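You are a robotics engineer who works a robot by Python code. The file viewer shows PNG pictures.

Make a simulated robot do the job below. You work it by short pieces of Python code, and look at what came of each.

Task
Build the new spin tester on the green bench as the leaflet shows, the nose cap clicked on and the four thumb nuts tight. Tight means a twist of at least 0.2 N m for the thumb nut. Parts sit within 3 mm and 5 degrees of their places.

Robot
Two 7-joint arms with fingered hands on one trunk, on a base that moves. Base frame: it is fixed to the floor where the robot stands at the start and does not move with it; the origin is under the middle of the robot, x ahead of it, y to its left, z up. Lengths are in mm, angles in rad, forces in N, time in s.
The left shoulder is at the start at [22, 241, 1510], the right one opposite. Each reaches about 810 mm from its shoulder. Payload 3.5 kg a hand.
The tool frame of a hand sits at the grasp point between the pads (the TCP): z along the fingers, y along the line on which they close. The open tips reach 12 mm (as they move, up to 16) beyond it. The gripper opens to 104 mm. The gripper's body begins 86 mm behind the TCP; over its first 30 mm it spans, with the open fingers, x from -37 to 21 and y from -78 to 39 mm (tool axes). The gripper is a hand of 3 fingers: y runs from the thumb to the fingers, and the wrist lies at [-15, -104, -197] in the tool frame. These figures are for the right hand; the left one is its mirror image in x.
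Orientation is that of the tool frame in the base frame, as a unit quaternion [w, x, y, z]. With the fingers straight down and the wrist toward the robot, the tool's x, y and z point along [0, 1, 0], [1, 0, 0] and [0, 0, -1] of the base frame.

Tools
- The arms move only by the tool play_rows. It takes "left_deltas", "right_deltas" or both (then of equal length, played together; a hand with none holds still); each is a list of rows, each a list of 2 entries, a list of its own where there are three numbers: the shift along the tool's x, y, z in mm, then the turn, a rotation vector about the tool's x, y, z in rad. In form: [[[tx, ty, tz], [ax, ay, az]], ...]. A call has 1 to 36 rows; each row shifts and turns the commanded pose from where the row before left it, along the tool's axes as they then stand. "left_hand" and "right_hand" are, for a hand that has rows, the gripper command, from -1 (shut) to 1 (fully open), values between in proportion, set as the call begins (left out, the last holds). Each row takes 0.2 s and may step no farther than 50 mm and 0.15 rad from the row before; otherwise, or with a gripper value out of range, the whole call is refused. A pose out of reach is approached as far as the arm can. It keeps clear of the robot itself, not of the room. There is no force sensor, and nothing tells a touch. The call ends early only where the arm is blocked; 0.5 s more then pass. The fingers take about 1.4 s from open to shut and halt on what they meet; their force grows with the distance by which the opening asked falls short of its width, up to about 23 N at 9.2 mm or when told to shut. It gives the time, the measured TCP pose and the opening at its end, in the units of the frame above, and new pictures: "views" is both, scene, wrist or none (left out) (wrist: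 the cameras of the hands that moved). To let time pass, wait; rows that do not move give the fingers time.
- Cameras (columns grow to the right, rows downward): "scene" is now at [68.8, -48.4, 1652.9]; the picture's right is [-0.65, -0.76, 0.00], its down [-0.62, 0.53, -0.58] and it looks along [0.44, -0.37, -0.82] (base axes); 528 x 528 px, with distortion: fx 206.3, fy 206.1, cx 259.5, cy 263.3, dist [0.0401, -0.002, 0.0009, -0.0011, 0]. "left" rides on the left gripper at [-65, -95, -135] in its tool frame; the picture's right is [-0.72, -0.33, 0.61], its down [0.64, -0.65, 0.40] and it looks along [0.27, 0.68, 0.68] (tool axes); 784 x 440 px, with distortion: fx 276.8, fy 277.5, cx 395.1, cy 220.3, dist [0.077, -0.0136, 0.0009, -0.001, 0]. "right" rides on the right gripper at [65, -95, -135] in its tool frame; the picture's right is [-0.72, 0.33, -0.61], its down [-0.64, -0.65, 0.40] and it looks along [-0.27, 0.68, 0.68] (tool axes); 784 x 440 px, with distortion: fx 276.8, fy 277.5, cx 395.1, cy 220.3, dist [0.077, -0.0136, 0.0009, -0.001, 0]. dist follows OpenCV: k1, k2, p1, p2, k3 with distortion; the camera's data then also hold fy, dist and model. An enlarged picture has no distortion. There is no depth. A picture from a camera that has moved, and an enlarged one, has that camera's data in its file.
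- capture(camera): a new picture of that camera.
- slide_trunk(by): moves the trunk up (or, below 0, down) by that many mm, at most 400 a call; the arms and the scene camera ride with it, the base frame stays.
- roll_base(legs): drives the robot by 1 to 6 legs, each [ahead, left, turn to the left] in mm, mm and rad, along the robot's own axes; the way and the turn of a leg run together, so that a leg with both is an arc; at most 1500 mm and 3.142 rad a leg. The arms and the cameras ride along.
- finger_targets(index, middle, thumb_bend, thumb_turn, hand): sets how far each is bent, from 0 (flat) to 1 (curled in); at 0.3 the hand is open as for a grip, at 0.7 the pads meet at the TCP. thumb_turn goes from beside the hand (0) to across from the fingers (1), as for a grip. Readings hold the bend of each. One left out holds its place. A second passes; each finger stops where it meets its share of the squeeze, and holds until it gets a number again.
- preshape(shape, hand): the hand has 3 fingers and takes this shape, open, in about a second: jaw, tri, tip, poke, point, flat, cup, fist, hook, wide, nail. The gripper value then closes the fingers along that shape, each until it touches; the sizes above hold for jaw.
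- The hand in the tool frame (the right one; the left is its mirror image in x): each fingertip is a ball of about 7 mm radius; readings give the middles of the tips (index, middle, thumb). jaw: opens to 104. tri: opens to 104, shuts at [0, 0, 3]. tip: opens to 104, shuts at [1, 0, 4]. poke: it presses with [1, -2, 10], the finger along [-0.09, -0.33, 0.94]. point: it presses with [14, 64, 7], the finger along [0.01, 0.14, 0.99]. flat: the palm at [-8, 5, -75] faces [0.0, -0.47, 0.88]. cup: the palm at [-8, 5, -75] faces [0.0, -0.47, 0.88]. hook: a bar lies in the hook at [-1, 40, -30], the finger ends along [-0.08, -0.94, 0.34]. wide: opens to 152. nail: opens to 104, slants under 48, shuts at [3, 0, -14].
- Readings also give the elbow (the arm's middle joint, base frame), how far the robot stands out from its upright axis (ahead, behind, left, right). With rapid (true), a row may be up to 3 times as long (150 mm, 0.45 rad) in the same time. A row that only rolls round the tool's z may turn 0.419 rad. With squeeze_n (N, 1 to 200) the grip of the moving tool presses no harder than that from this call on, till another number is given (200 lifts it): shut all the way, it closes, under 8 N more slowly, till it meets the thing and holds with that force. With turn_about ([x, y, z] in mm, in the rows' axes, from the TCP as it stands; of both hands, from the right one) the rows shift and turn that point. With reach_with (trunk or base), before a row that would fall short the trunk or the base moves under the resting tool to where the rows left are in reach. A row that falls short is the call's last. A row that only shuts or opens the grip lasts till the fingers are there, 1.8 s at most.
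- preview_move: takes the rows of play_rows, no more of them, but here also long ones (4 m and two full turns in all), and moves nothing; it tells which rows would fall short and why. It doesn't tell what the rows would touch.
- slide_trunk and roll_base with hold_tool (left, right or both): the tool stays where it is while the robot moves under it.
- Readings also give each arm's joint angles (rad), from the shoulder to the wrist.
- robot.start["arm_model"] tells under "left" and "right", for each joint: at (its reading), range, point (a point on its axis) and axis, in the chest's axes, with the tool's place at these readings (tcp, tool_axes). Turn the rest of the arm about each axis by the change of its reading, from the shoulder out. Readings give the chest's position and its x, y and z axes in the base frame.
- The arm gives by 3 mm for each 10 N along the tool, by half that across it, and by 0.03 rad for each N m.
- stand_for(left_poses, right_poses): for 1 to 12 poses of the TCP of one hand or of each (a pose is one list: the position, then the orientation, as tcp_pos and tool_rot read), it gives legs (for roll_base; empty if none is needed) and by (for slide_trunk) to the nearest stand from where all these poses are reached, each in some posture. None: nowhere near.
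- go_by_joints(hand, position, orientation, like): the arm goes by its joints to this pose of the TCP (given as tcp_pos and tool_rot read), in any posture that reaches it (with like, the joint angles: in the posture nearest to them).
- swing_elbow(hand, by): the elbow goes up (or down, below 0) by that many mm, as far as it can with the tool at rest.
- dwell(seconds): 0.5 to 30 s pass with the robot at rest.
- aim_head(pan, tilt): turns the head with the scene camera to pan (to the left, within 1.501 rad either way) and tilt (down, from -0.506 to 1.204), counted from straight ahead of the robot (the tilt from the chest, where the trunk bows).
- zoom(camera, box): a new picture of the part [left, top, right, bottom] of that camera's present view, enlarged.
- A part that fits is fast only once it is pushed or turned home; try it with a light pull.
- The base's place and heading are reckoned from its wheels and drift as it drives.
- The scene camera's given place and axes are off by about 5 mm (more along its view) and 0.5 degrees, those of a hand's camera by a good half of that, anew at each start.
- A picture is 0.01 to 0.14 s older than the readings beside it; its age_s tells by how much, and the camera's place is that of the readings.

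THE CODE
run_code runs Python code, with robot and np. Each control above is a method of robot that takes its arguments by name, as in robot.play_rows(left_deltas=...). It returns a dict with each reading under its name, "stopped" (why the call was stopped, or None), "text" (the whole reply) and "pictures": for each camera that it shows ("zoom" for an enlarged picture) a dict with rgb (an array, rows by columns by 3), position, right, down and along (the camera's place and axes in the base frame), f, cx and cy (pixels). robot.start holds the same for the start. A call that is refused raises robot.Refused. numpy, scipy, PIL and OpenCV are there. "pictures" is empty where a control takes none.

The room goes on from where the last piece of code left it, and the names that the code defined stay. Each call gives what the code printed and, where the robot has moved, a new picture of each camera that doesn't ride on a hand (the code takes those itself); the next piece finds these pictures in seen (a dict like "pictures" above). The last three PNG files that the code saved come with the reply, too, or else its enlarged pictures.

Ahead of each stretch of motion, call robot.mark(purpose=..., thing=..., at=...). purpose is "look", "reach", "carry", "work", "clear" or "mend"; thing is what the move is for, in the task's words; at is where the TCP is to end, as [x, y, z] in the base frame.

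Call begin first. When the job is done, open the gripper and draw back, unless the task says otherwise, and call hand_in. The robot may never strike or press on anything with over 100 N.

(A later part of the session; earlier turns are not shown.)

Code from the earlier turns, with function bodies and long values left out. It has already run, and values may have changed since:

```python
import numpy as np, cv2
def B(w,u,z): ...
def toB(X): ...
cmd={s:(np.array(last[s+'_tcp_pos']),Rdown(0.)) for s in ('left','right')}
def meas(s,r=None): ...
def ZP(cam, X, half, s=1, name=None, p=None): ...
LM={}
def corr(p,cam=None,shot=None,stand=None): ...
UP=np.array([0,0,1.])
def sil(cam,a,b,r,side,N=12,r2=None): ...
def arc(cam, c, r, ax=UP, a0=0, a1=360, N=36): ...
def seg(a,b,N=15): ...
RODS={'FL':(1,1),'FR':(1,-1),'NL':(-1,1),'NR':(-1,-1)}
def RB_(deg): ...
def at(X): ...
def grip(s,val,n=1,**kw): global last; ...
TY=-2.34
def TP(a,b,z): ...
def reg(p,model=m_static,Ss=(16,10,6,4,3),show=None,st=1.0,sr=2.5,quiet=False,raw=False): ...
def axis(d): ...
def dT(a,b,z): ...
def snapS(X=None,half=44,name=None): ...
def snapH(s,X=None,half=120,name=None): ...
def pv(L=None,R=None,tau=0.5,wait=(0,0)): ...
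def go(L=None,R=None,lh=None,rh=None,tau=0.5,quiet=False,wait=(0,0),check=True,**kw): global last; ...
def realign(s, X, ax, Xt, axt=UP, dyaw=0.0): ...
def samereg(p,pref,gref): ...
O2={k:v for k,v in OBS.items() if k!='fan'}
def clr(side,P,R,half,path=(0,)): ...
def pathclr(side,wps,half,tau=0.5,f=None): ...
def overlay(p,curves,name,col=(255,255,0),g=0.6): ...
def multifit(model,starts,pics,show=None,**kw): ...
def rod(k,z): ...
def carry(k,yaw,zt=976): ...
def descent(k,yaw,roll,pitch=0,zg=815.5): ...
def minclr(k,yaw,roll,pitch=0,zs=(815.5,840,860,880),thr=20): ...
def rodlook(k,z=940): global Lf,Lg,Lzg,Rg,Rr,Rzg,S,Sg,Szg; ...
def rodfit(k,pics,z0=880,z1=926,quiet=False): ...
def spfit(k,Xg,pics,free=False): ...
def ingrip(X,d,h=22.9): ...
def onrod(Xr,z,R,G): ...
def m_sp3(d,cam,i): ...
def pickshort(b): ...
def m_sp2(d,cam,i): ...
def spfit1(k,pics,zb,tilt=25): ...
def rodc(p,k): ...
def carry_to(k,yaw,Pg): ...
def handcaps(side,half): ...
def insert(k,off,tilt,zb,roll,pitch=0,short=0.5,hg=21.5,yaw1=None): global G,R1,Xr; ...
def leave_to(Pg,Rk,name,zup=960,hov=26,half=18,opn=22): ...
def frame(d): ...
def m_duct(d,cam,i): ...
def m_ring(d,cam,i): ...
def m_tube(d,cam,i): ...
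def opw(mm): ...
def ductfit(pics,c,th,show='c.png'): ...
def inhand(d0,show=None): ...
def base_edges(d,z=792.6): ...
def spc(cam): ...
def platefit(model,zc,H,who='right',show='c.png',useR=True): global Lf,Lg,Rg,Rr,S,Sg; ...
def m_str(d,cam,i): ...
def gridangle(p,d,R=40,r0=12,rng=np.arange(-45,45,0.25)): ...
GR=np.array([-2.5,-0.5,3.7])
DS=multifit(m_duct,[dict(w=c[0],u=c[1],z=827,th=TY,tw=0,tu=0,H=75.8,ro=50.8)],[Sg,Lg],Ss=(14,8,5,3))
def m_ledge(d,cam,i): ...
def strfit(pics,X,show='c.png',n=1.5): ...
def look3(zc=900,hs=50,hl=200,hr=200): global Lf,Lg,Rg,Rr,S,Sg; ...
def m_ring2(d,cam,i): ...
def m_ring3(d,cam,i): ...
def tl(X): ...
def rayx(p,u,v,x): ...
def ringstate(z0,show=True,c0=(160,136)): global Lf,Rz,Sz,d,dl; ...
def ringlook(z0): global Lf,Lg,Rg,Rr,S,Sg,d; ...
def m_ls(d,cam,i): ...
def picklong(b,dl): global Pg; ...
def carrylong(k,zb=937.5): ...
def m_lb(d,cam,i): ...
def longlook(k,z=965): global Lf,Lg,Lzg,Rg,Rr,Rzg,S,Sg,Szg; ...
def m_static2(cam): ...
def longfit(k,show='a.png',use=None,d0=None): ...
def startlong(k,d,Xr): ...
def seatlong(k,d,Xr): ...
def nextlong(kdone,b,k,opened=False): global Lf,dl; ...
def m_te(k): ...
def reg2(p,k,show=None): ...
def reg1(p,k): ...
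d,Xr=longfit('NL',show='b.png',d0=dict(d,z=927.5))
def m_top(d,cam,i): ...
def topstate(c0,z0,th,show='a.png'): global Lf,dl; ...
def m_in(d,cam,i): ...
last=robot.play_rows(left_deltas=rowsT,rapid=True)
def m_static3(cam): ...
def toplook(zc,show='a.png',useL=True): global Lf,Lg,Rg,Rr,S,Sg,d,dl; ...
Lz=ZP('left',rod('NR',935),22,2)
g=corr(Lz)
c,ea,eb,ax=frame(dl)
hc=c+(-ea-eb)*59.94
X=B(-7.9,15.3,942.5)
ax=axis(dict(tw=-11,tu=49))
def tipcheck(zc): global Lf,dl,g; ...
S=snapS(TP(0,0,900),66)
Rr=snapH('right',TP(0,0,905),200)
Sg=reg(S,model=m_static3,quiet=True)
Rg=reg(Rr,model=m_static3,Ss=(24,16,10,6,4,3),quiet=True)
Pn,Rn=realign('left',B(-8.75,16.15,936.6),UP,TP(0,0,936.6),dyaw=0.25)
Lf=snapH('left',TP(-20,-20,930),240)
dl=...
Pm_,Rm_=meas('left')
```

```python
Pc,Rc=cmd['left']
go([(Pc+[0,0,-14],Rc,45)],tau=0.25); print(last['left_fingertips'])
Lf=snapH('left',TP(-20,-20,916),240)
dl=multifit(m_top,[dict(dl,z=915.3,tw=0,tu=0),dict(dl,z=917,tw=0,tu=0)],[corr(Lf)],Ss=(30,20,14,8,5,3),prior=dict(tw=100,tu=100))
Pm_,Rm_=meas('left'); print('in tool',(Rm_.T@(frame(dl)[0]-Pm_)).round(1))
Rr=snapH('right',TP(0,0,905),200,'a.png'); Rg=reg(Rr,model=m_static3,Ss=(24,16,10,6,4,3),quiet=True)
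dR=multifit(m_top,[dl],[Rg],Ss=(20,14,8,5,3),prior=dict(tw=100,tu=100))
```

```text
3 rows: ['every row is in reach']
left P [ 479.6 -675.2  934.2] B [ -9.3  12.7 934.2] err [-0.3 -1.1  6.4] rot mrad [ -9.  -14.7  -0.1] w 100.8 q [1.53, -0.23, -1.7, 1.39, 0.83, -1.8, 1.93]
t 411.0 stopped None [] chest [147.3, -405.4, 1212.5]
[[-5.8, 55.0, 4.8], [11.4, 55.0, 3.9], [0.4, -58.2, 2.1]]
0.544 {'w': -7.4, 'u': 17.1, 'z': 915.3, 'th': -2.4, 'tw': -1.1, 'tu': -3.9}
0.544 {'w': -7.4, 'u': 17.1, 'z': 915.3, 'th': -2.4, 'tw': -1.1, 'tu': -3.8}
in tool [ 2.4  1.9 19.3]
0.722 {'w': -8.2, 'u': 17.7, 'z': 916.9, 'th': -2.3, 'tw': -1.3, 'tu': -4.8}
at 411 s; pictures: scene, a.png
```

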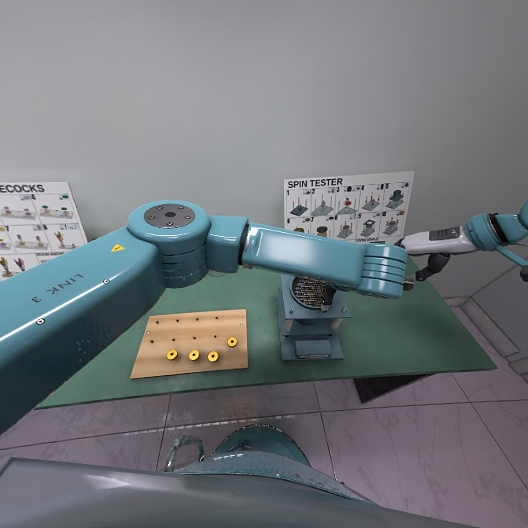

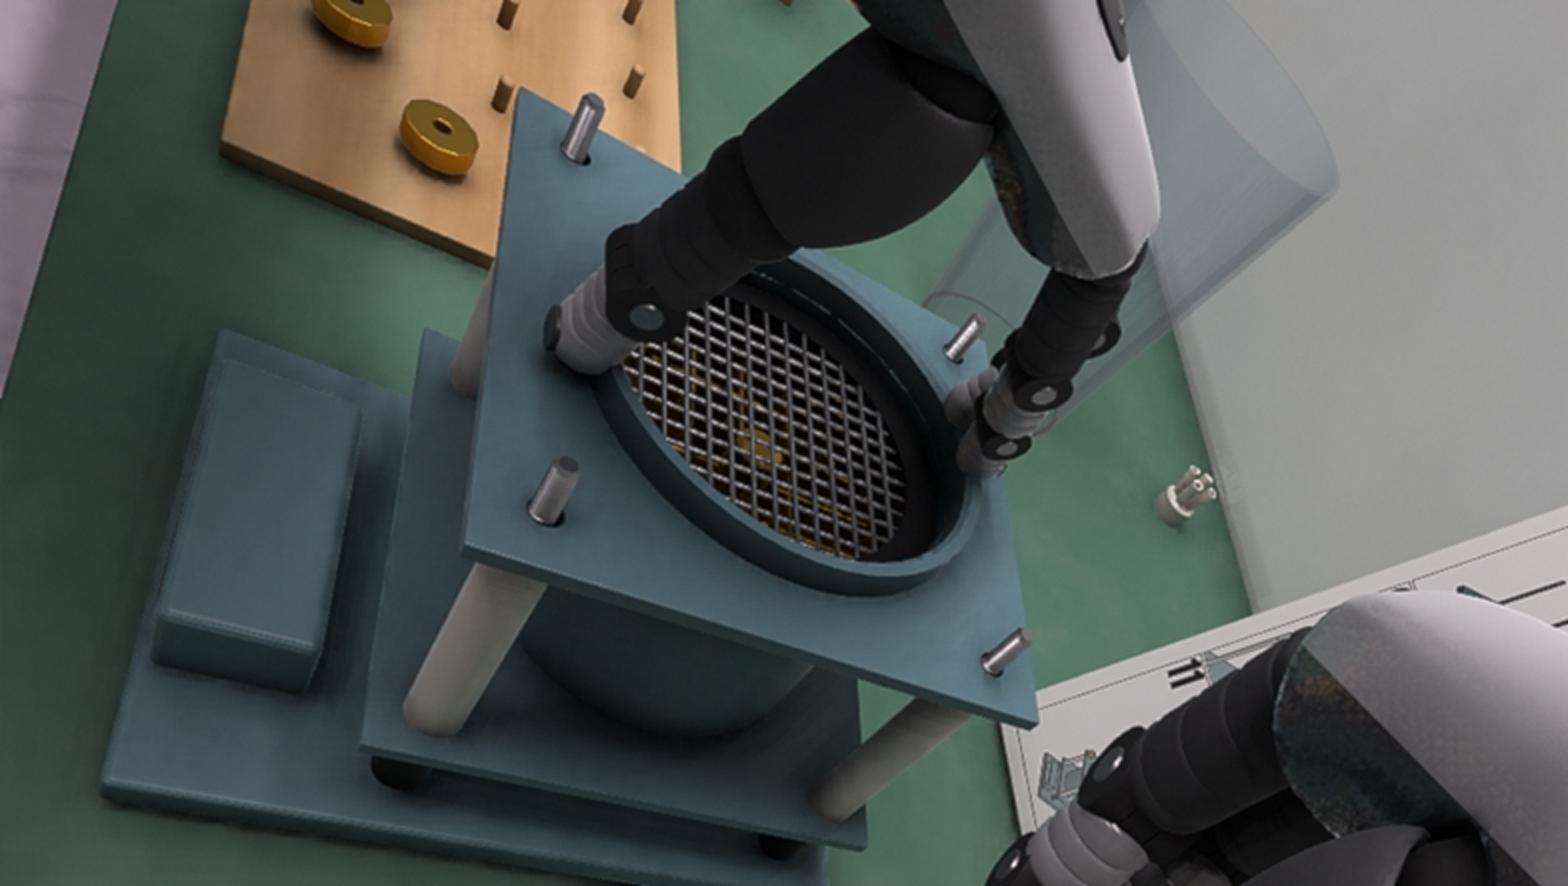

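```python
O2['top']=(np.r_[TP(0,0,0)[:2],0],55.9,911,926)
for k in ('mesh','f1','f2'): pass
Pc,Rc=cmd['left']; Pw=B(-10,440,965); Rw=RB_(-70)
wl=[(Pc+[0,0,12],Rc,60),(Pc+[0,0,50],Rc,160),(B(-10,200,990),RB_(-25),235,0.7),(Pw,Rw,235,0.7)]
pathclr('left',wl,62)
robot.mark(purpose='clear',thing='top plate',at=at(Pw))
go(wl[:1],tau=0.3,lh=opw(112),squeeze_n=20,quiet=True)
go([(Pc+[0,0,30],Rc,120)],tau=0.25,quiet=True) if False else None
go(wl[1:],lh=opw(100))
S=snapS(TP(0,0,900),56,'a.png'); Sg=reg(S,model=m_static3)
Rr=snapH('right',TP(0,0,905),200); Rg=reg(Rr,model=m_static3,Ss=(24,16,10,6,4,3))
Rz=ZP('right',LM['n4']-[0,0,6],14,2,'b.png'); Rzg=samereg(Rz,Rr,Rg)
Lz=ZP('left',LM['n1']-[0,0,6],45,2,'c.png')
```

```text
15 {'FL': (26.1, 'm2', 0), 'FR': (50.9, 'i2', 0), 'NL': (37.4, 't3', 4), 'NR': (29.7, 't2', 0), 'tube': (91.7, 'm2', 10), 'duct': (15.5, 't3', 0), 'mesh': (6.7, 't3', 0), 'sFR': (51.8, 'i3', 0), 'sNR': (30.2, 't3', 0), 'sFL': (26.1, 'm3', 0), 'sNL': (56.3, 't3', 4), 'f1': (102.4, 't3', 14), 'f2': (74.6, 't3', 14), 'top': (-2.6, 't3', 0), 'fan': (71.4, 't3', 0)}
3 rows: ['every row is in reach']
14 rows: ['every row is in reach']
left P [ 599.4 -266.3  966.5] B [ -8.3 438.8 966.5] err [ 1.3 -1.6  1.5] rot mrad [ 0.   0.  -4.4] w 97.4 q [1.57, 1.56, -1.62, 2.09, 1.87, -0.88, -0.68]
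t 415.3 stopped None [] chest [148.5, -406.2, 1215.7]
{'x': (1.6, 0.59), 'y': (1.03, 0.53), 'z': (-0.73, 0.59), 'a': (-4.21, 1.01), 'b': (4.21, 1.13), 'c': (1.62, 0.59)} inl 124 / 194
{'x': (-0.39, 0.29), 'y': (1.14, 0.29), 'z': (-0.07, 0.52), 'a': (-0.49, 1.22), 'b': (-5.73, 0.98), 'c': (-0.37, 0.65)} inl 116 / 194
at 415 s; pictures: scene, a.png, b.png, c.png
```

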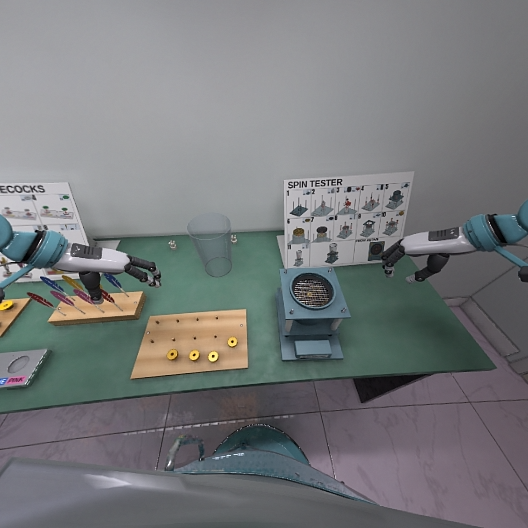

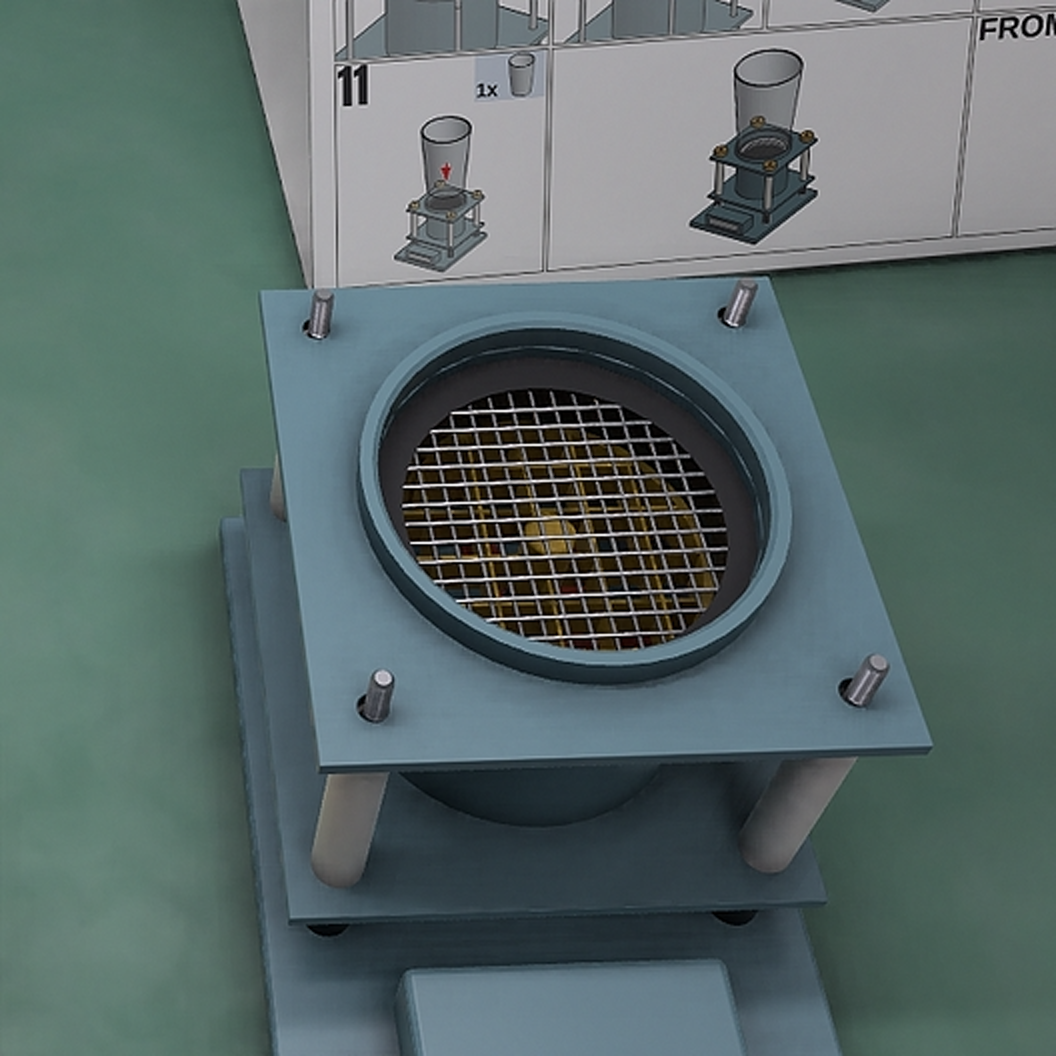

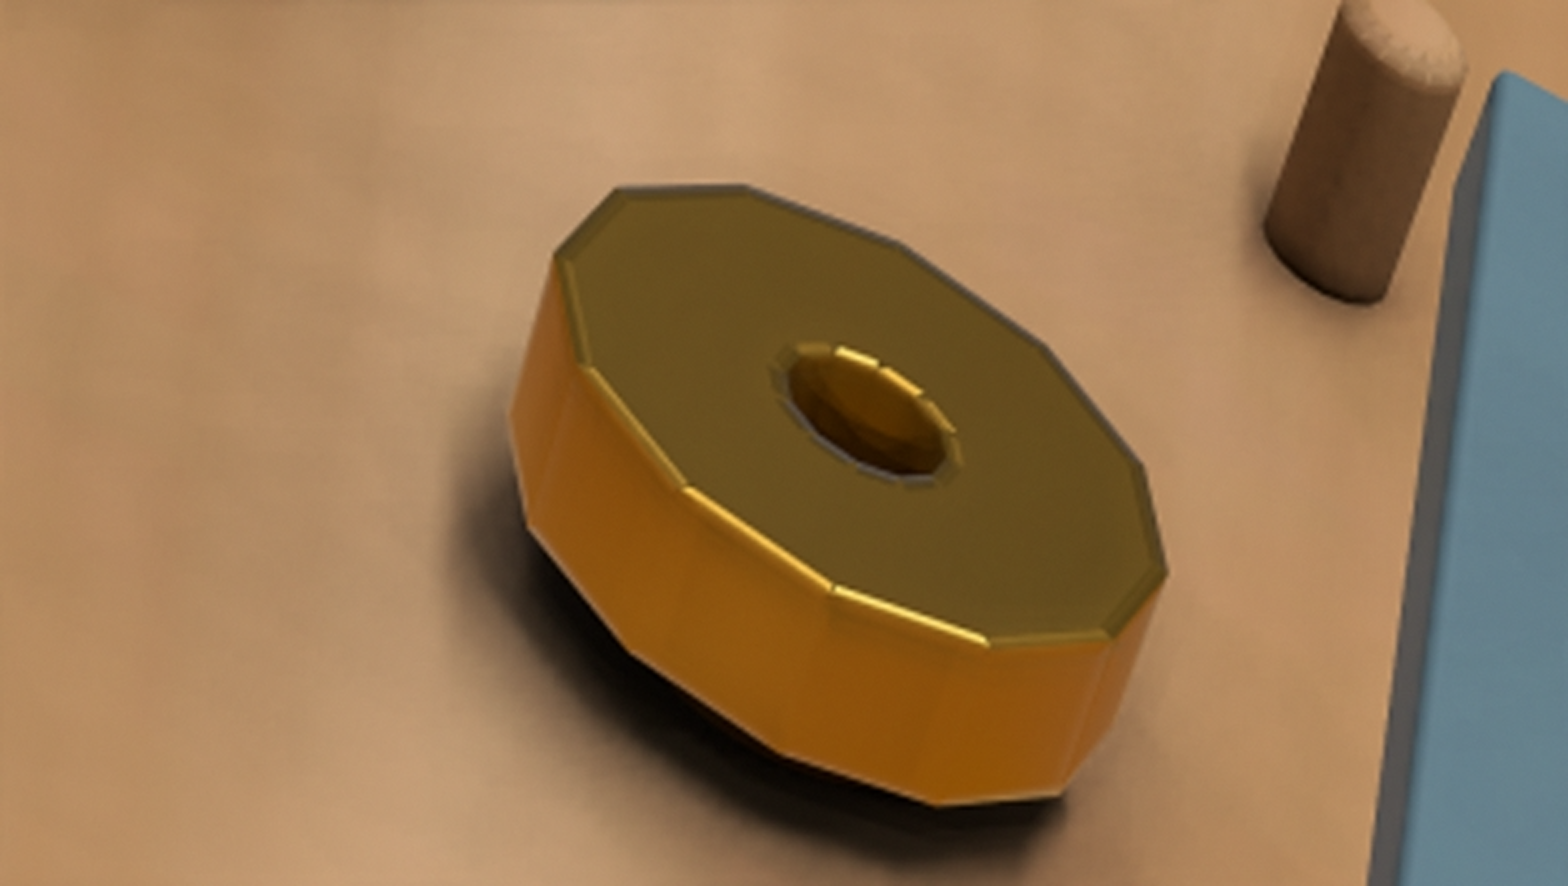

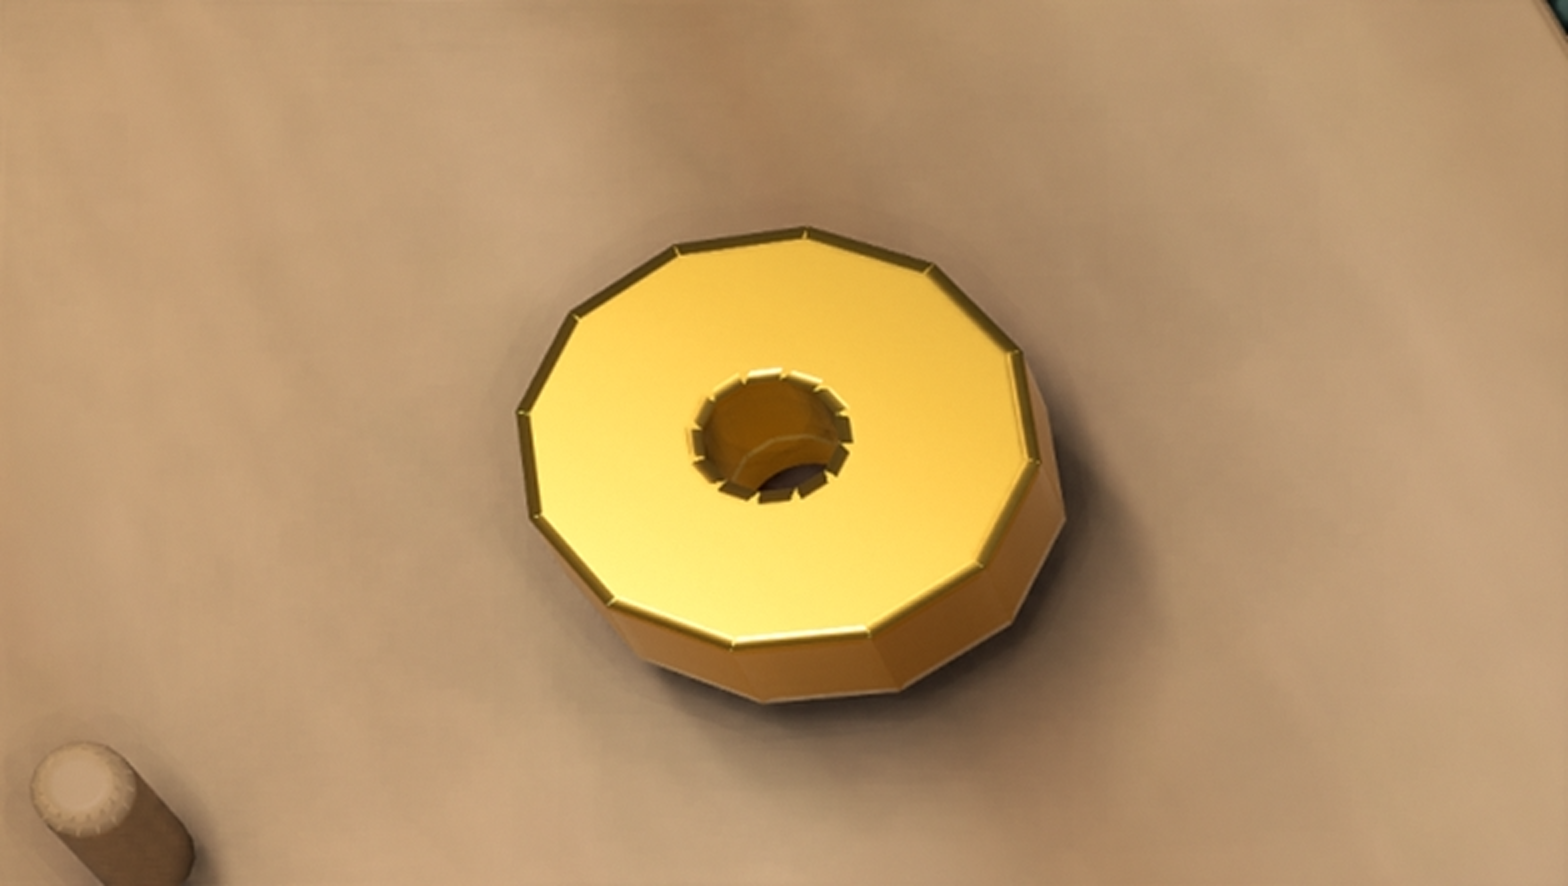

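```python
def m_rods(cam):
    out=[]
    for k in RODS: out+=[sil(cam,rod(k,917.5),rod(k,930.5),2.95,s,10) for s in (-1,1)]+[arc(cam,rod(k,932.4),2.0,UP,0,340,18)]
    c,ea,eb,ax=frame(DS); s=74.7; q=[c+ea*s*a+eb*s*b for a,b in ((1,1),(1,-1),(-1,-1),(-1,1))]
    out.append(seg(q[2]*.97+q[3]*.03,q[2]*.03+q[3]*.97,30)); return out
Sg=reg(S,model=m_rods); Rg=reg(Rr,model=m_rods,Ss=(24,16,10,6,4,3))
Lf=snapH('left',TP(0,0,900),90); Lg=reg(Lf,model=m_rods,Ss=(30,24,16,10,6,4,3),show='b.png')
TPF=multifit(m_top,[dict(w=-8.8,u=16.8,z=z,th=TY,tw=0,tu=0) for z in (915,916,917)],[Sg,Rg,Lg],Ss=(14,8,5,3),prior=dict(tw=30,tu=30),show='a.png')
NU=dict(R=14.2,t=10,rb=3.5)
def m_nut(d,cam,i):
    c,ea,eb,ax=frame(d); R=d.get('R',NU['R']); t=d.get('t',NU['t']); out=[]; v=cam-c; v=v-ax*(v@ax); dv=np.linalg.norm(v); v/=dv
    V=[np.cos(j*np.pi/6)*ea+np.sin(j*np.pi/6)*eb for j in range(13)]
    # which faces look at the camera is decided from the start angle, so that the number of points stays fixed
    a0=np.arctan2(v@eb,v@ea); j0=int(np.floor(a0/(np.pi/6)))
    for j in range(j0-6,j0+6):
        e=lambda k:np.cos(k*np.pi/6)*ea+np.sin(k*np.pi/6)*eb
        p,q=c+R*e(j),c+R*e(j+1); near=abs(j-j0)<=2; far=abs(j-j0)>=4
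        if near: out.append(seg(p*.85+q*.15-ax*(t-0.2),p*.15+q*.85-ax*(t-0.2),6))
        if near or far: out.append(seg(p*.85+q*.15-ax*0.35,p*.15+q*.85-ax*0.35,6))
    return out
def nutfit(pics,c,z,show=None,free=False,ths=(0,7.5,15,22.5),tilt=1,zs=0.01,offs=((0,0),)):
    st=[dict(w=c[0]+a,u=c[1]+b,z=z,th=th,tw=0,tu=0,**(dict(R=NU['R'],t=NU['t']) if free else {})) for th in ths for a,b in offs]
    return multifit(m_nut,st,pics,Ss=(30,20,12,7,4,3),prior=dict(tw=tilt,tu=tilt,z=zs),show=show)
Sz=samereg(ZP('scene',LM['n4'],12,2),S,Sg); Rzg=samereg(Rz,Rr,Rg)
d4=nutfit([Sz,Rzg],toB(LM['n4']),800.2,show='c.png',free=True,zs=5)
```

```text
{'x': (0.25, 0.39), 'y': (-0.07, 0.46), 'z': (-1.1, 0.3), 'a': (-0.42, 1.0), 'b': (0.43, 0.77), 'c': (0.35, 0.41)} inl 175 / 182
{'x': (-1.22, 0.16), 'y': (0.41, 0.18), 'z': (-0.16, 0.25), 'a': (-3.41, 0.91), 'b': (-7.97, 0.57), 'c': (0.29, 0.39)} inl 152 / 182
{'x': (-0.76, 0.24), 'y': (-3.6, 0.2), 'z': (-0.3, 0.34), 'a': (-2.15, 0.64), 'b': (-3.5, 0.66), 'c': (-0.56, 0.47)} inl 94 / 182
0.641 {'w': -8.5, 'u': 16.8, 'z': 916.3, 'th': -2.3, 'tw': -3.4, 'tu': -6.0}
0.601 {'w': -8.7, 'u': 16.9, 'z': 916.7, 'th': -2.2, 'tw': -2.3, 'tu': -13.3}
0.585 {'w': -8.7, 'u': 16.8, 'z': 916.8, 'th': -2.2, 'tw': -4.8, 'tu': -12.0}
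0.575 {'w': -77.5, 'u': 226.8, 'z': 800.8, 'th': 27.1, 'tw': -0.3, 'tu': 0.7, 'R': 12.6, 't': 11.5}
0.574 {'w': -77.5, 'u': 226.8, 'z': 800.8, 'th': -2.9, 'tw': -0.3, 'tu': 0.7, 'R': 12.6, 't': 11.5}
0.571 {'w': -77.4, 'u': 226.8, 'z': 800.8, 'th': 27.0, 'tw': -0.3, 'tu': 0.9, 'R': 12.6, 't': 11.5}
at 415 s; pictures: b.png, a.png, c.png
```

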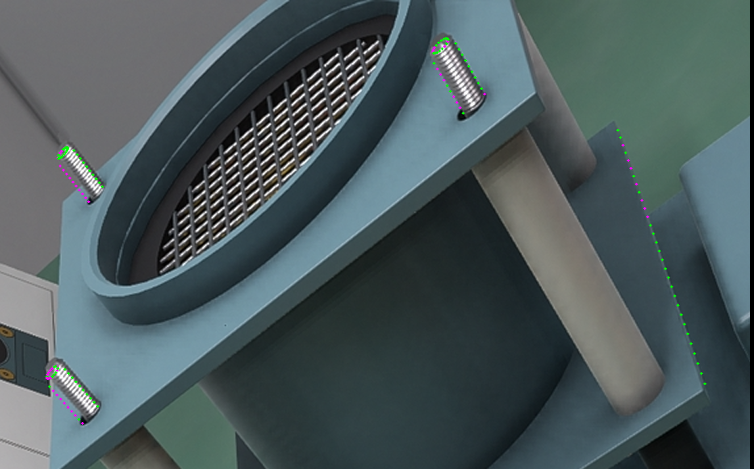

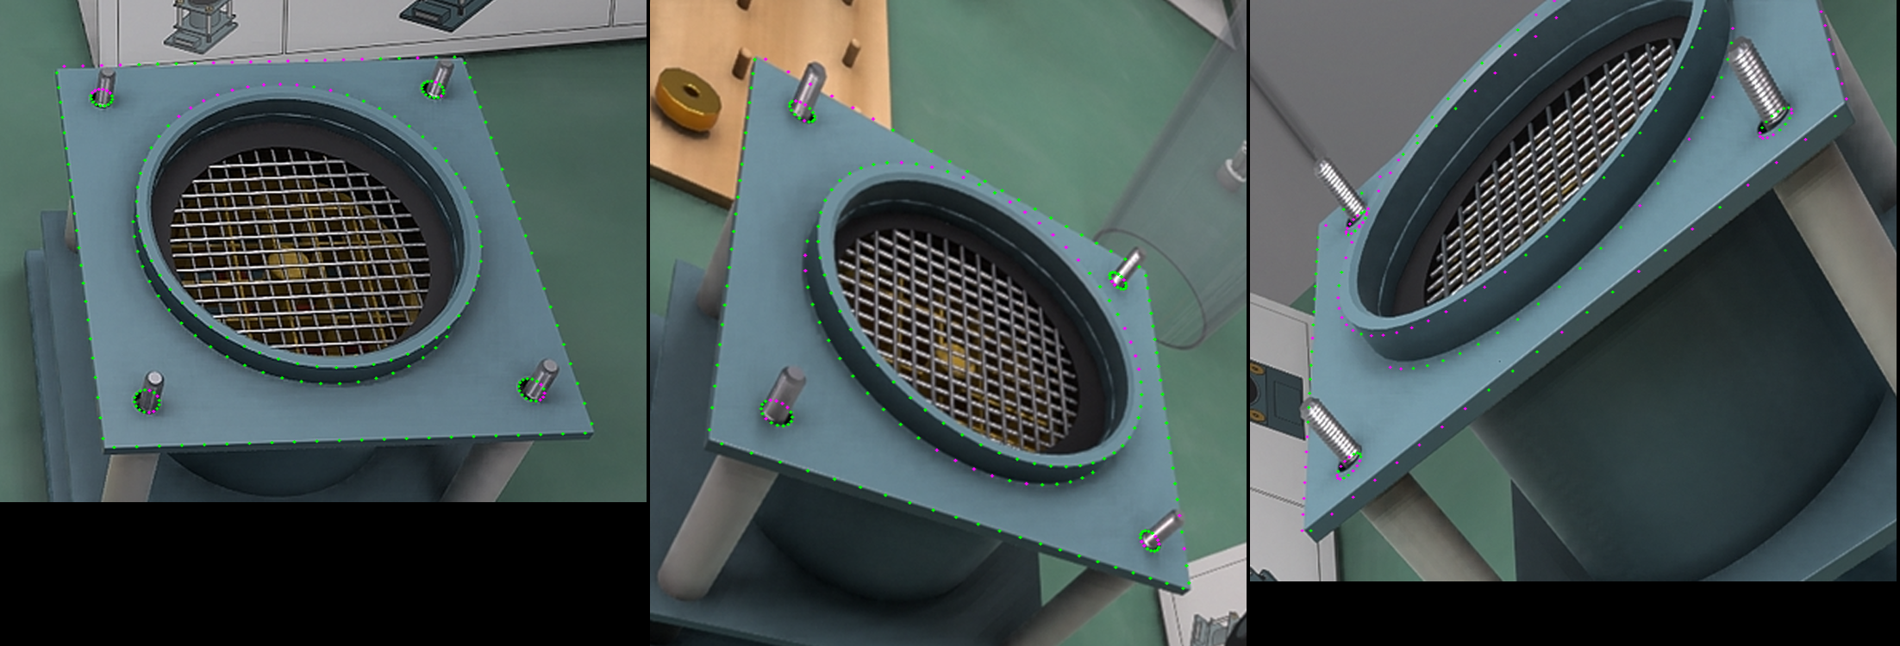

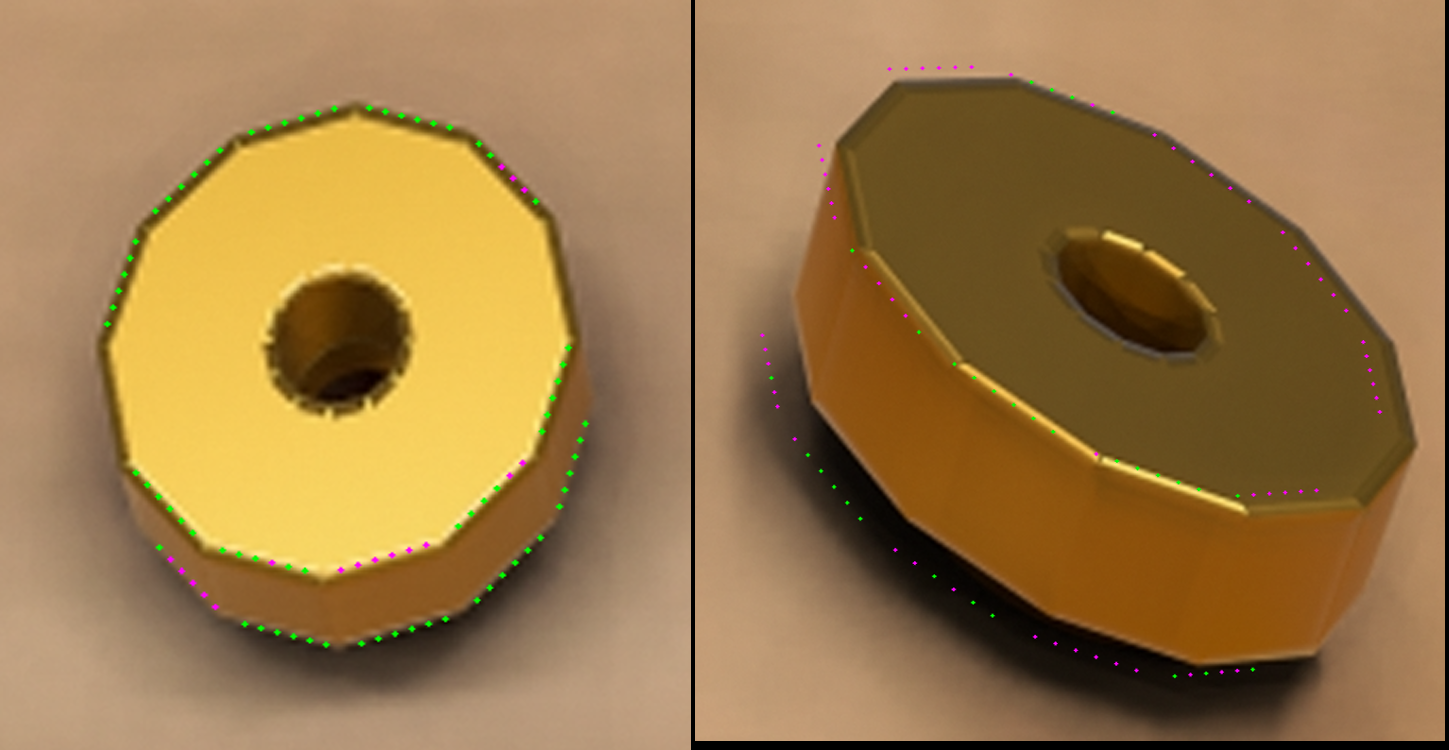

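```python
TPF=dict(w=-8.6,u=16.8,z=916.4,th=-2.3,tw=0,tu=0)
NU=dict(R=12.9,t=10)
Lz=ZP('left',LM['n1']-[0,0,6],45,2)
d1=nutfit([corr(Lz)],toB(LM['n1']),800.4,show='a.png',free=True,offs=((0,0),(1.5,0),(-1.5,0),(0,1.5),(0,-1.5)))
NP={}
for n in ('n1','n2','n3','n4'):
    Sz=samereg(ZP('scene',LM[n],12,2),S,Sg); NP[n]=nutfit([Sz],toB(LM[n]),800.4,free=(n=='n3'),show='b.png' if n=='n3' else None)
for k in RODS: O2['c'+k]=(TP(RODS[k][0]*62,RODS[k][1]*62,0),18,911,917)
O2['plate']=(TP(0,0,0),75,911,917)
for yw in (70,85,100):
    R=RB_(yw); print(yw,{k:v for k,v in clr('right',B(NP['n4']['w'],NP['n4']['u'],800)-R@GR*[1,1,0],R,26).items() if v[0]<60})
print(last['text'].split('\n')[17:19])
```

```text
0.771 {'w': -96.3, 'u': 379.7, 'z': 800.4, 'th': 1.3, 'tw': -0.4, 'tu': 0.3, 'R': 12.4, 't': 10.8}
0.768 {'w': -96.3, 'u': 379.7, 'z': 800.4, 'th': 1.2, 'tw': 0.0, 'tu': 0.5, 'R': 12.4, 't': 10.8}
0.768 {'w': -96.3, 'u': 379.7, 'z': 800.4, 'th': 1.2, 'tw': 0.0, 'tu': 0.5, 'R': 12.4, 't': 10.8}
0.696 {'w': -96.5, 'u': 378.8, 'z': 800.4, 'th': 1.7, 'tw': 0.1, 'tu': 0.1}
0.696 {'w': -96.5, 'u': 378.8, 'z': 800.4, 'th': 31.7, 'tw': 0.1, 'tu': 0.1}
0.696 {'w': -96.5, 'u': 378.8, 'z': 800.4, 'th': 1.7, 'tw': 0.1, 'tu': 0.1}
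0.685 {'w': -103.2, 'u': 322.9, 'z': 800.4, 'th': 21.2, 'tw': -0.2, 'tu': -0.3}
0.685 {'w': -103.2, 'u': 322.9, 'z': 800.4, 'th': -8.8, 'tw': -0.2, 'tu': -0.3}
0.685 {'w': -103.2, 'u': 322.9, 'z': 800.4, 'th': 21.2, 'tw': -0.2, 'tu': -0.3}
0.846 {'w': -110.6, 'u': 274.6, 'z': 800.4, 'th': -0.2, 'tw': 0.1, 'tu': -0.0, 'R': 12.4, 't': 11.1}
0.846 {'w': -110.6, 'u': 274.6, 'z': 800.4, 'th': -0.2, 'tw': 0.1, 'tu': -0.0, 'R': 12.4, 't': 11.1}
0.846 {'w': -110.6, 'u': 274.6, 'z': 800.4, 'th': 29.8, 'tw': 0.1, 'tu': -0.0, 'R': 12.4, 't': 11.1}
0.728 {'w': -77.6, 'u': 226.8, 'z': 800.4, 'th': 26.7, 'tw': -0.4, 'tu': -0.2}
0.728 {'w': -77.6, 'u': 226.8, 'z': 800.4, 'th': 26.7, 'tw': -0.4, 'tu': -0.2}
0.728 {'w': -77.6, 'u': 226.8, 'z': 800.4, 'th': -3.3, 'tw': -0.4, 'tu': -0.2}
70 {'NL': (41.0, 'x'), 'sNL': (48.2, 'x'), 'cNL': (34.8, 'x'), 'plate': (57.0, 'x')}
85 {'NL': (35.3, 'x'), 'sNL': (43.3, 'x'), 'top': (59.6, 'x'), 'cNL': (30.5, 'x'), 'plate': (47.5, 'x')}
100 {'NL': (39.2, 'x'), 'sNL': (46.6, 'x'), 'top': (55.8, 'x'), 'cNL': (34.1, 'x'), 'plate': (44.1, 'x')}
["left joints allow a turn about the tool's z of: [2.967, -1.222]", 'trunk travel left (down, up): [-307.0, 447.0]']
at 415 s; pictures: a.png, b.png
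```

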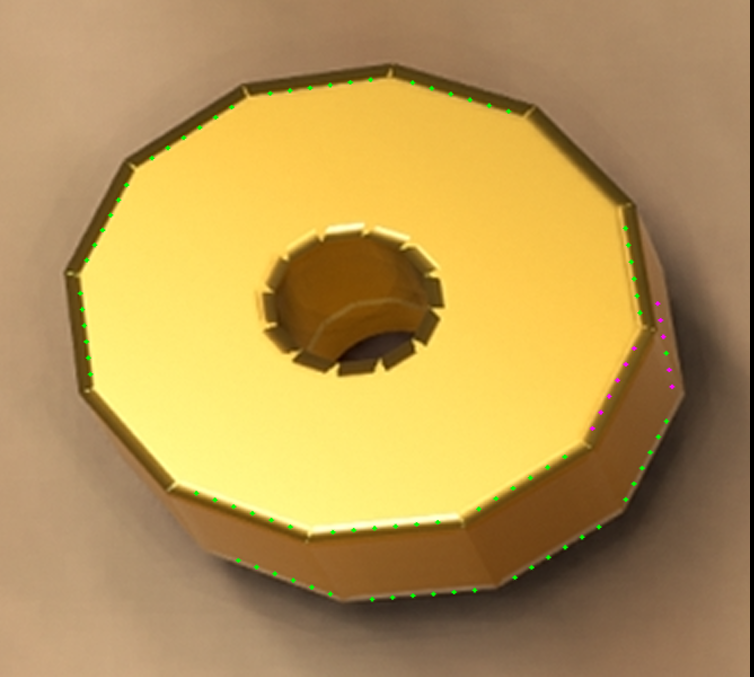

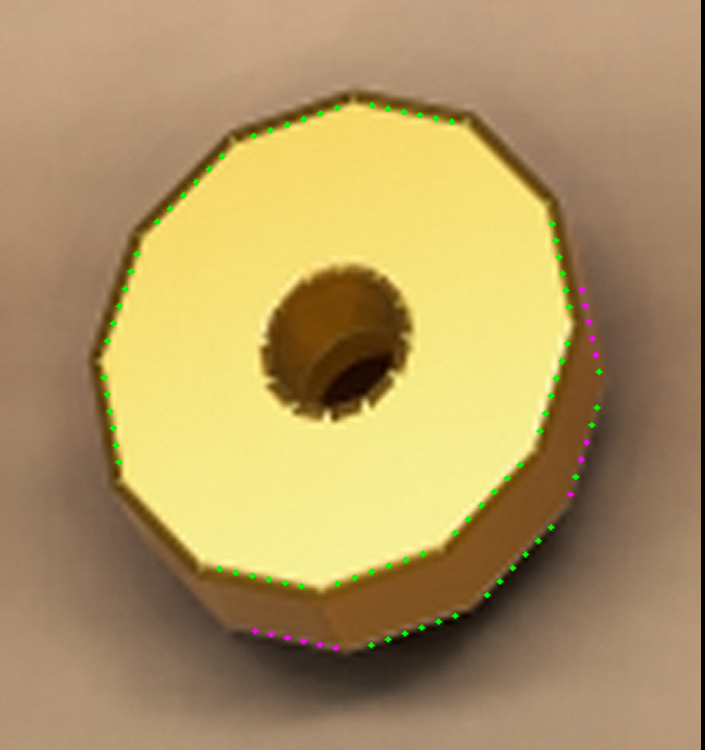

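```python
NU=dict(R=12.6,t=9.8)
def m_nut(d,cam,i):
    c,ea,eb,ax=frame(d); R=NU['R']; t=NU['t']; out=[]; v=cam-c; v=v-ax*(v@ax)
    a0=np.arctan2(v@eb,v@ea); j0=int(np.floor(a0/(np.pi/6))); e=lambda k:np.cos(k*np.pi/6)*ea+np.sin(k*np.pi/6)*eb
    for j in range(j0-6,j0+6):
        p,q=e(j),e(j+1); a,b=p*.85+q*.15,p*.15+q*.85
        if abs(j-j0)<=2: out.append(seg(c+13*a-ax*t,c+13*b-ax*t,6))
        out.append(seg(c+R*a-ax*0.15,c+R*b-ax*0.15,6))
    out.append(arc(cam,c-ax*0.3,3.7,ax,0,340,18))
    return out
def npose(side,X,z,R):
    g=np.array([2.5 if side=='left' else -2.5,-0.8,0]); return np.r_[X[:2],z]-R@g
def yawwps(side,X,z,y0,y1,v=200,w=0.72):
    n=int(np.ceil(abs(y1-y0)/30)); return [(npose(side,X,z,RB_(y)),RB_(y),v,w) for y in np.linspace(y0,y1,n+1)[1:]]
N4=B(NP['n4']['w'],NP['n4']['u'],0); Rk=RB_(85); Pg=npose('right',N4,800,Rk)
wr=[(B(-60,-40,995),RB_(68),235),(B(-75,170,985),Rk,235),(Pg+[0,0,95],Rk,220),(Pg+[0,0,28],Rk,140)]
pathclr('right',wr,26); print(pv(None,wr))
base=wr+[(Pg,Rk,200),(Pg+[0,0,175],Rk,235)]
for k,y0,y1 in (('NR',225,-55),('NR',200,-55),('FR',125,-65)):
    w=base+[(npose('right',rod('NL',0),985,RB_(120)),RB_(120),400,2)]+[(npose('right',rod(k,0),975,RB_(y0)),RB_(y0),400,2),(npose('right',rod(k,0),935,RB_(y0)),RB_(y0),400,2)]+yawwps('right',rod(k,0),932,y0,y1,400,2)
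    print(k,y0,y1,pv(None,w,tau=0.2))
```

```text
15 {'FL': (105.1, 'm3', 5), 'FR': (81.3, 'm3', 2), 'NL': (43.7, 't3', 7), 'NR': (49.2, 't3', 4), 'tube': (190.2, 'p2', 12), 'duct': (76.4, 'm3', 3), 'mesh': (68.6, 'i3', 3), 'sFR': (90.9, 'm3', 2), 'sNR': (68.3, 'i3', 3), 'sFL': (112.7, 'm3', 5), 'sNL': (63.1, 'x', 14), 'f1': (298.3, 'm1', 12), 'f2': (284.4, 'm1', 12), 'top': (53.3, 'm3', 3), 'cFL': (103.3, 'm3', 5), 'cFR': (80.7, 'm3', 2), 'cNL': (50.6, 'x', 14), 'cNR': (61.3, 'i3', 3), 'plate': (59.7, 'i3', 2), 'fan': (131.3, 'm3', 4)}
15 rows: ['every row is in reach']
True
37 rows: ['every row is in reach']
NR 225 -55 True
35 rows: ['every row is in reach']
NR 200 -55 True
31 rows: ['every row is in reach']
FR 125 -65 True
at 415 s; pictures: scene
```

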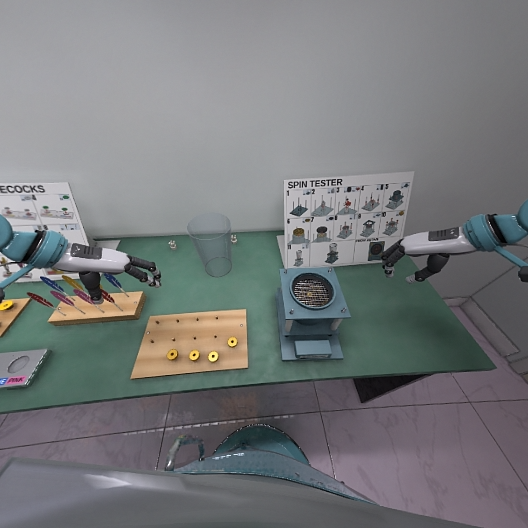

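```python
robot.mark(purpose='reach',thing='thumb nut',at=at(Pg))
go(None,wr,rh=opw(38),squeeze_n=20)
Rr=snapH('right',N4+[0,0,797],60); 
dn=nutfit([corr(Rr)],toB(N4),800.4,show='a.png',ths=(NP['n4']['th'],),offs=((0,0),(1.5,0),(-1.5,0),(0,1.5),(0,-1.5),(2,2),(-2,-2),(2,-2),(-2,2)))
dn2=nutfit([corr(Rr)],[dn['w'],dn['u']],800.4,ths=(dn['th'],),zs=5)
print(NP['n4'],last['right_fingertips'])
```

```text
15 rows: ['every row is in reach']
right P [ 472.4 -447.8  828.9] B [-79.6 229.1 828.9] err [0.7 1.1 0.9] rot mrad [ 0.   0.  -6.4] w 37.1 q [0.87, 0.14, -1.23, 1.64, 1.01, -1.15, -0.41]
t 418.8 stopped None [] chest [148.5, -406.1, 1215.8]
0.566 {'w': -77.2, 'u': 226.7, 'z': 800.4, 'th': 26.4, 'tw': 0.1, 'tu': 0.4}
0.566 {'w': -77.2, 'u': 226.7, 'z': 800.4, 'th': 26.4, 'tw': 0.2, 'tu': 0.4}
0.566 {'w': -77.2, 'u': 226.7, 'z': 800.4, 'th': 26.4, 'tw': 0.2, 'tu': 0.4}
0.613 {'w': -76.9, 'u': 227.0, 'z': 799.8, 'th': 26.3, 'tw': 0.3, 'tu': 0.6}
{'w': np.float64(-77.56325025289604), 'u': np.float64(226.7696183329387), 'z': np.float64(800.4000592399583), 'th': np.float64(26.731818285156695), 'tw': np.float64(-0.389346417288461), 'tu': np.float64(-0.15242396031985278)} [[6.0, 26.0, 3.7], [-11.1, 25.7, 4.3], [0.0, -26.5, 2.9]]
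at 419 s; pictures: scene, a.png
```

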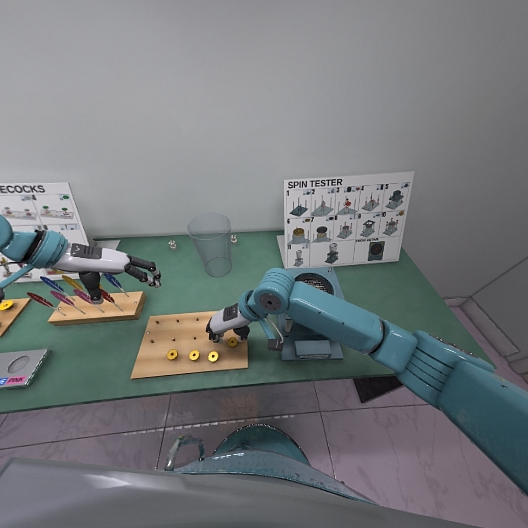

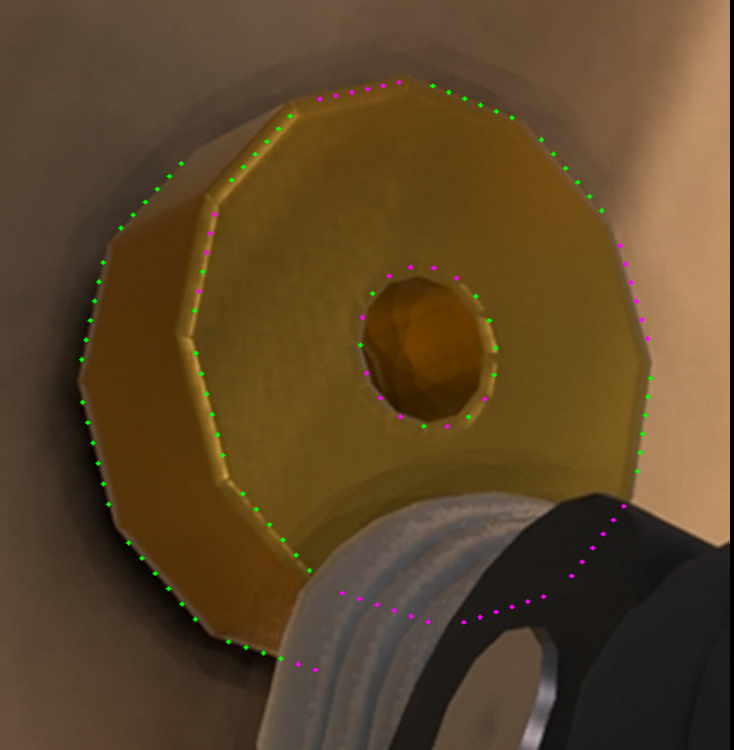

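```python
def picknut(side,dn):
    Pm_,Rm_=meas(side); Pc,Rc=cmd[side]
    e=npose(side,B(dn['w'],dn['u'],0),dn['z']-0.9,Rm_)-Pm_; print('move',e.round(1))
    w=[(Pc+e+[0,0,10],Rc,80),(Pc+e,Rc,40)]
    go(*( (w,None) if side=='left' else (None,w)),tau=0.3,quiet=True)
    grip(side,-1,3,squeeze_n=10)
    assert 15<last[side+'_width']<30
def GO(side,w,**kw): return go(*((w,None) if side=='left' else (None,w)),**kw)
def nutintool(side,show=None,z0=-0.9):
    Pm_,Rm_=meas(side); c=toB(Pm_+Rm_@np.array([2.5 if side=='left' else -2.5,-0.8,z0]))
    p=snapH(side,B(*c),60); g=corr(p)
    dn=nutfit([g],c,c[2],show=show,zs=1.0,tilt=20,offs=((0,0),(1.5,0),(-1.5,0),(0,1.5),(0,-1.5)))
    X=frame(dn); print('nut in tool',(Rm_.T@(X[0]-Pm_)).round(1),(Rm_.T@X[3]).round(3),'angle %.1f'%(dn['th']%30)); return dn,p
picknut('right',dn)
robot.mark(purpose='carry',thing='thumb nut',at=at(rod('NR',935)))
Pc,Rc=cmd['right']; R1=RB_(222); Ph=npose('right',rod('NR',0),951,R1)
wr=[(Pc+[0,0,40],Rc,150),(Pc+dT(0,-20,170),Rc,235),(B(-85,90,990),RB_(135),235,0.72),(Ph+[0,0,32],RB_(205),235,0.72),(Ph+[0,0,14],R1,100,0.72),(Ph,R1,50)]
pathclr('right',wr,19)
go(None,wr); print(last['right_fingertips'])
dn,p=nutintool('right',show='a.png')
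S=snapS(TP(0,0,910),56,'b.png'); Lz=ZP('left',rod('NR',940),30,2,'c.png')
```

```text
move [ -0.3  -1.3 -29.4]
4 rows: ['every row is in reach']
right width 17.4 tips [[6.4, 14.4, 3.7], [-10.8, 14.7, 3.1], [0.4, -19.1, 3.2]] bend [0.64, 0.64, 0.62, 1.0] t 421.4 None
25 {'FL': (107.6, 'x', 0), 'FR': (91.9, 't2', 24), 'NL': (35.3, 'x', 0), 'NR': (13.3, 't3', 24), 'tube': (190.3, 'p2', 0), 'duct': (38.9, 't3', 24), 'mesh': (30.5, 't3', 24), 'sFR': (95.7, 't3', 24), 'sNR': (29.1, 't3', 24), 'sFL': (109.8, 'x', 0), 'sNL': (43.7, 'x', 0), 'f1': (303.0, 'm1', 0), 'f2': (289.3, 'm1', 0), 'top': (15.9, 't3', 24), 'cFL': (99.0, 'x', 0), 'cFR': (86.3, 't3', 24), 'cNL': (31.1, 'x', 0), 'cNR': (22.0, 'i3', 24), 'plate': (22.5, 't3', 24), 'fan': (93.5, 't3', 24)}
25 rows: ['every row is in reach']
right P [ 404.5 -712.3  953. ] B [-71.1 -43.9 953. ] err [-0.5 -0.1  2. ] rot mrad [ 1.7 -1.1 -1.2] w 17.2 q [1.82, 0.33, -1.95, 1.64, 1.9, -1.84, -2.79]
t 426.7 stopped None [] chest [147.8, -406.3, 1213.8]
[[6.4, 14.4, 3.7], [-10.8, 14.7, 3.1], [-0.7, -18.5, 3.3]]
0.514 {'w': -74.2, 'u': -41.3, 'z': 949.3, 'th': 16.8, 'tw': 1.5, 'tu': 27.6}
0.513 {'w': -74.2, 'u': -41.3, 'z': 949.3, 'th': 16.8, 'tw': 1.5, 'tu': 27.6}
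0.503 {'w': -71.4, 'u': -40.7, 'z': 952.6, 'th': 16.5, 'tw': -15.3, 'tu': 10.1}
nut in tool [-4.   0.6  3.7] [-0. -0. -1.] angle 16.8
at 427 s; pictures: scene, a.png, b.png, c.png
```

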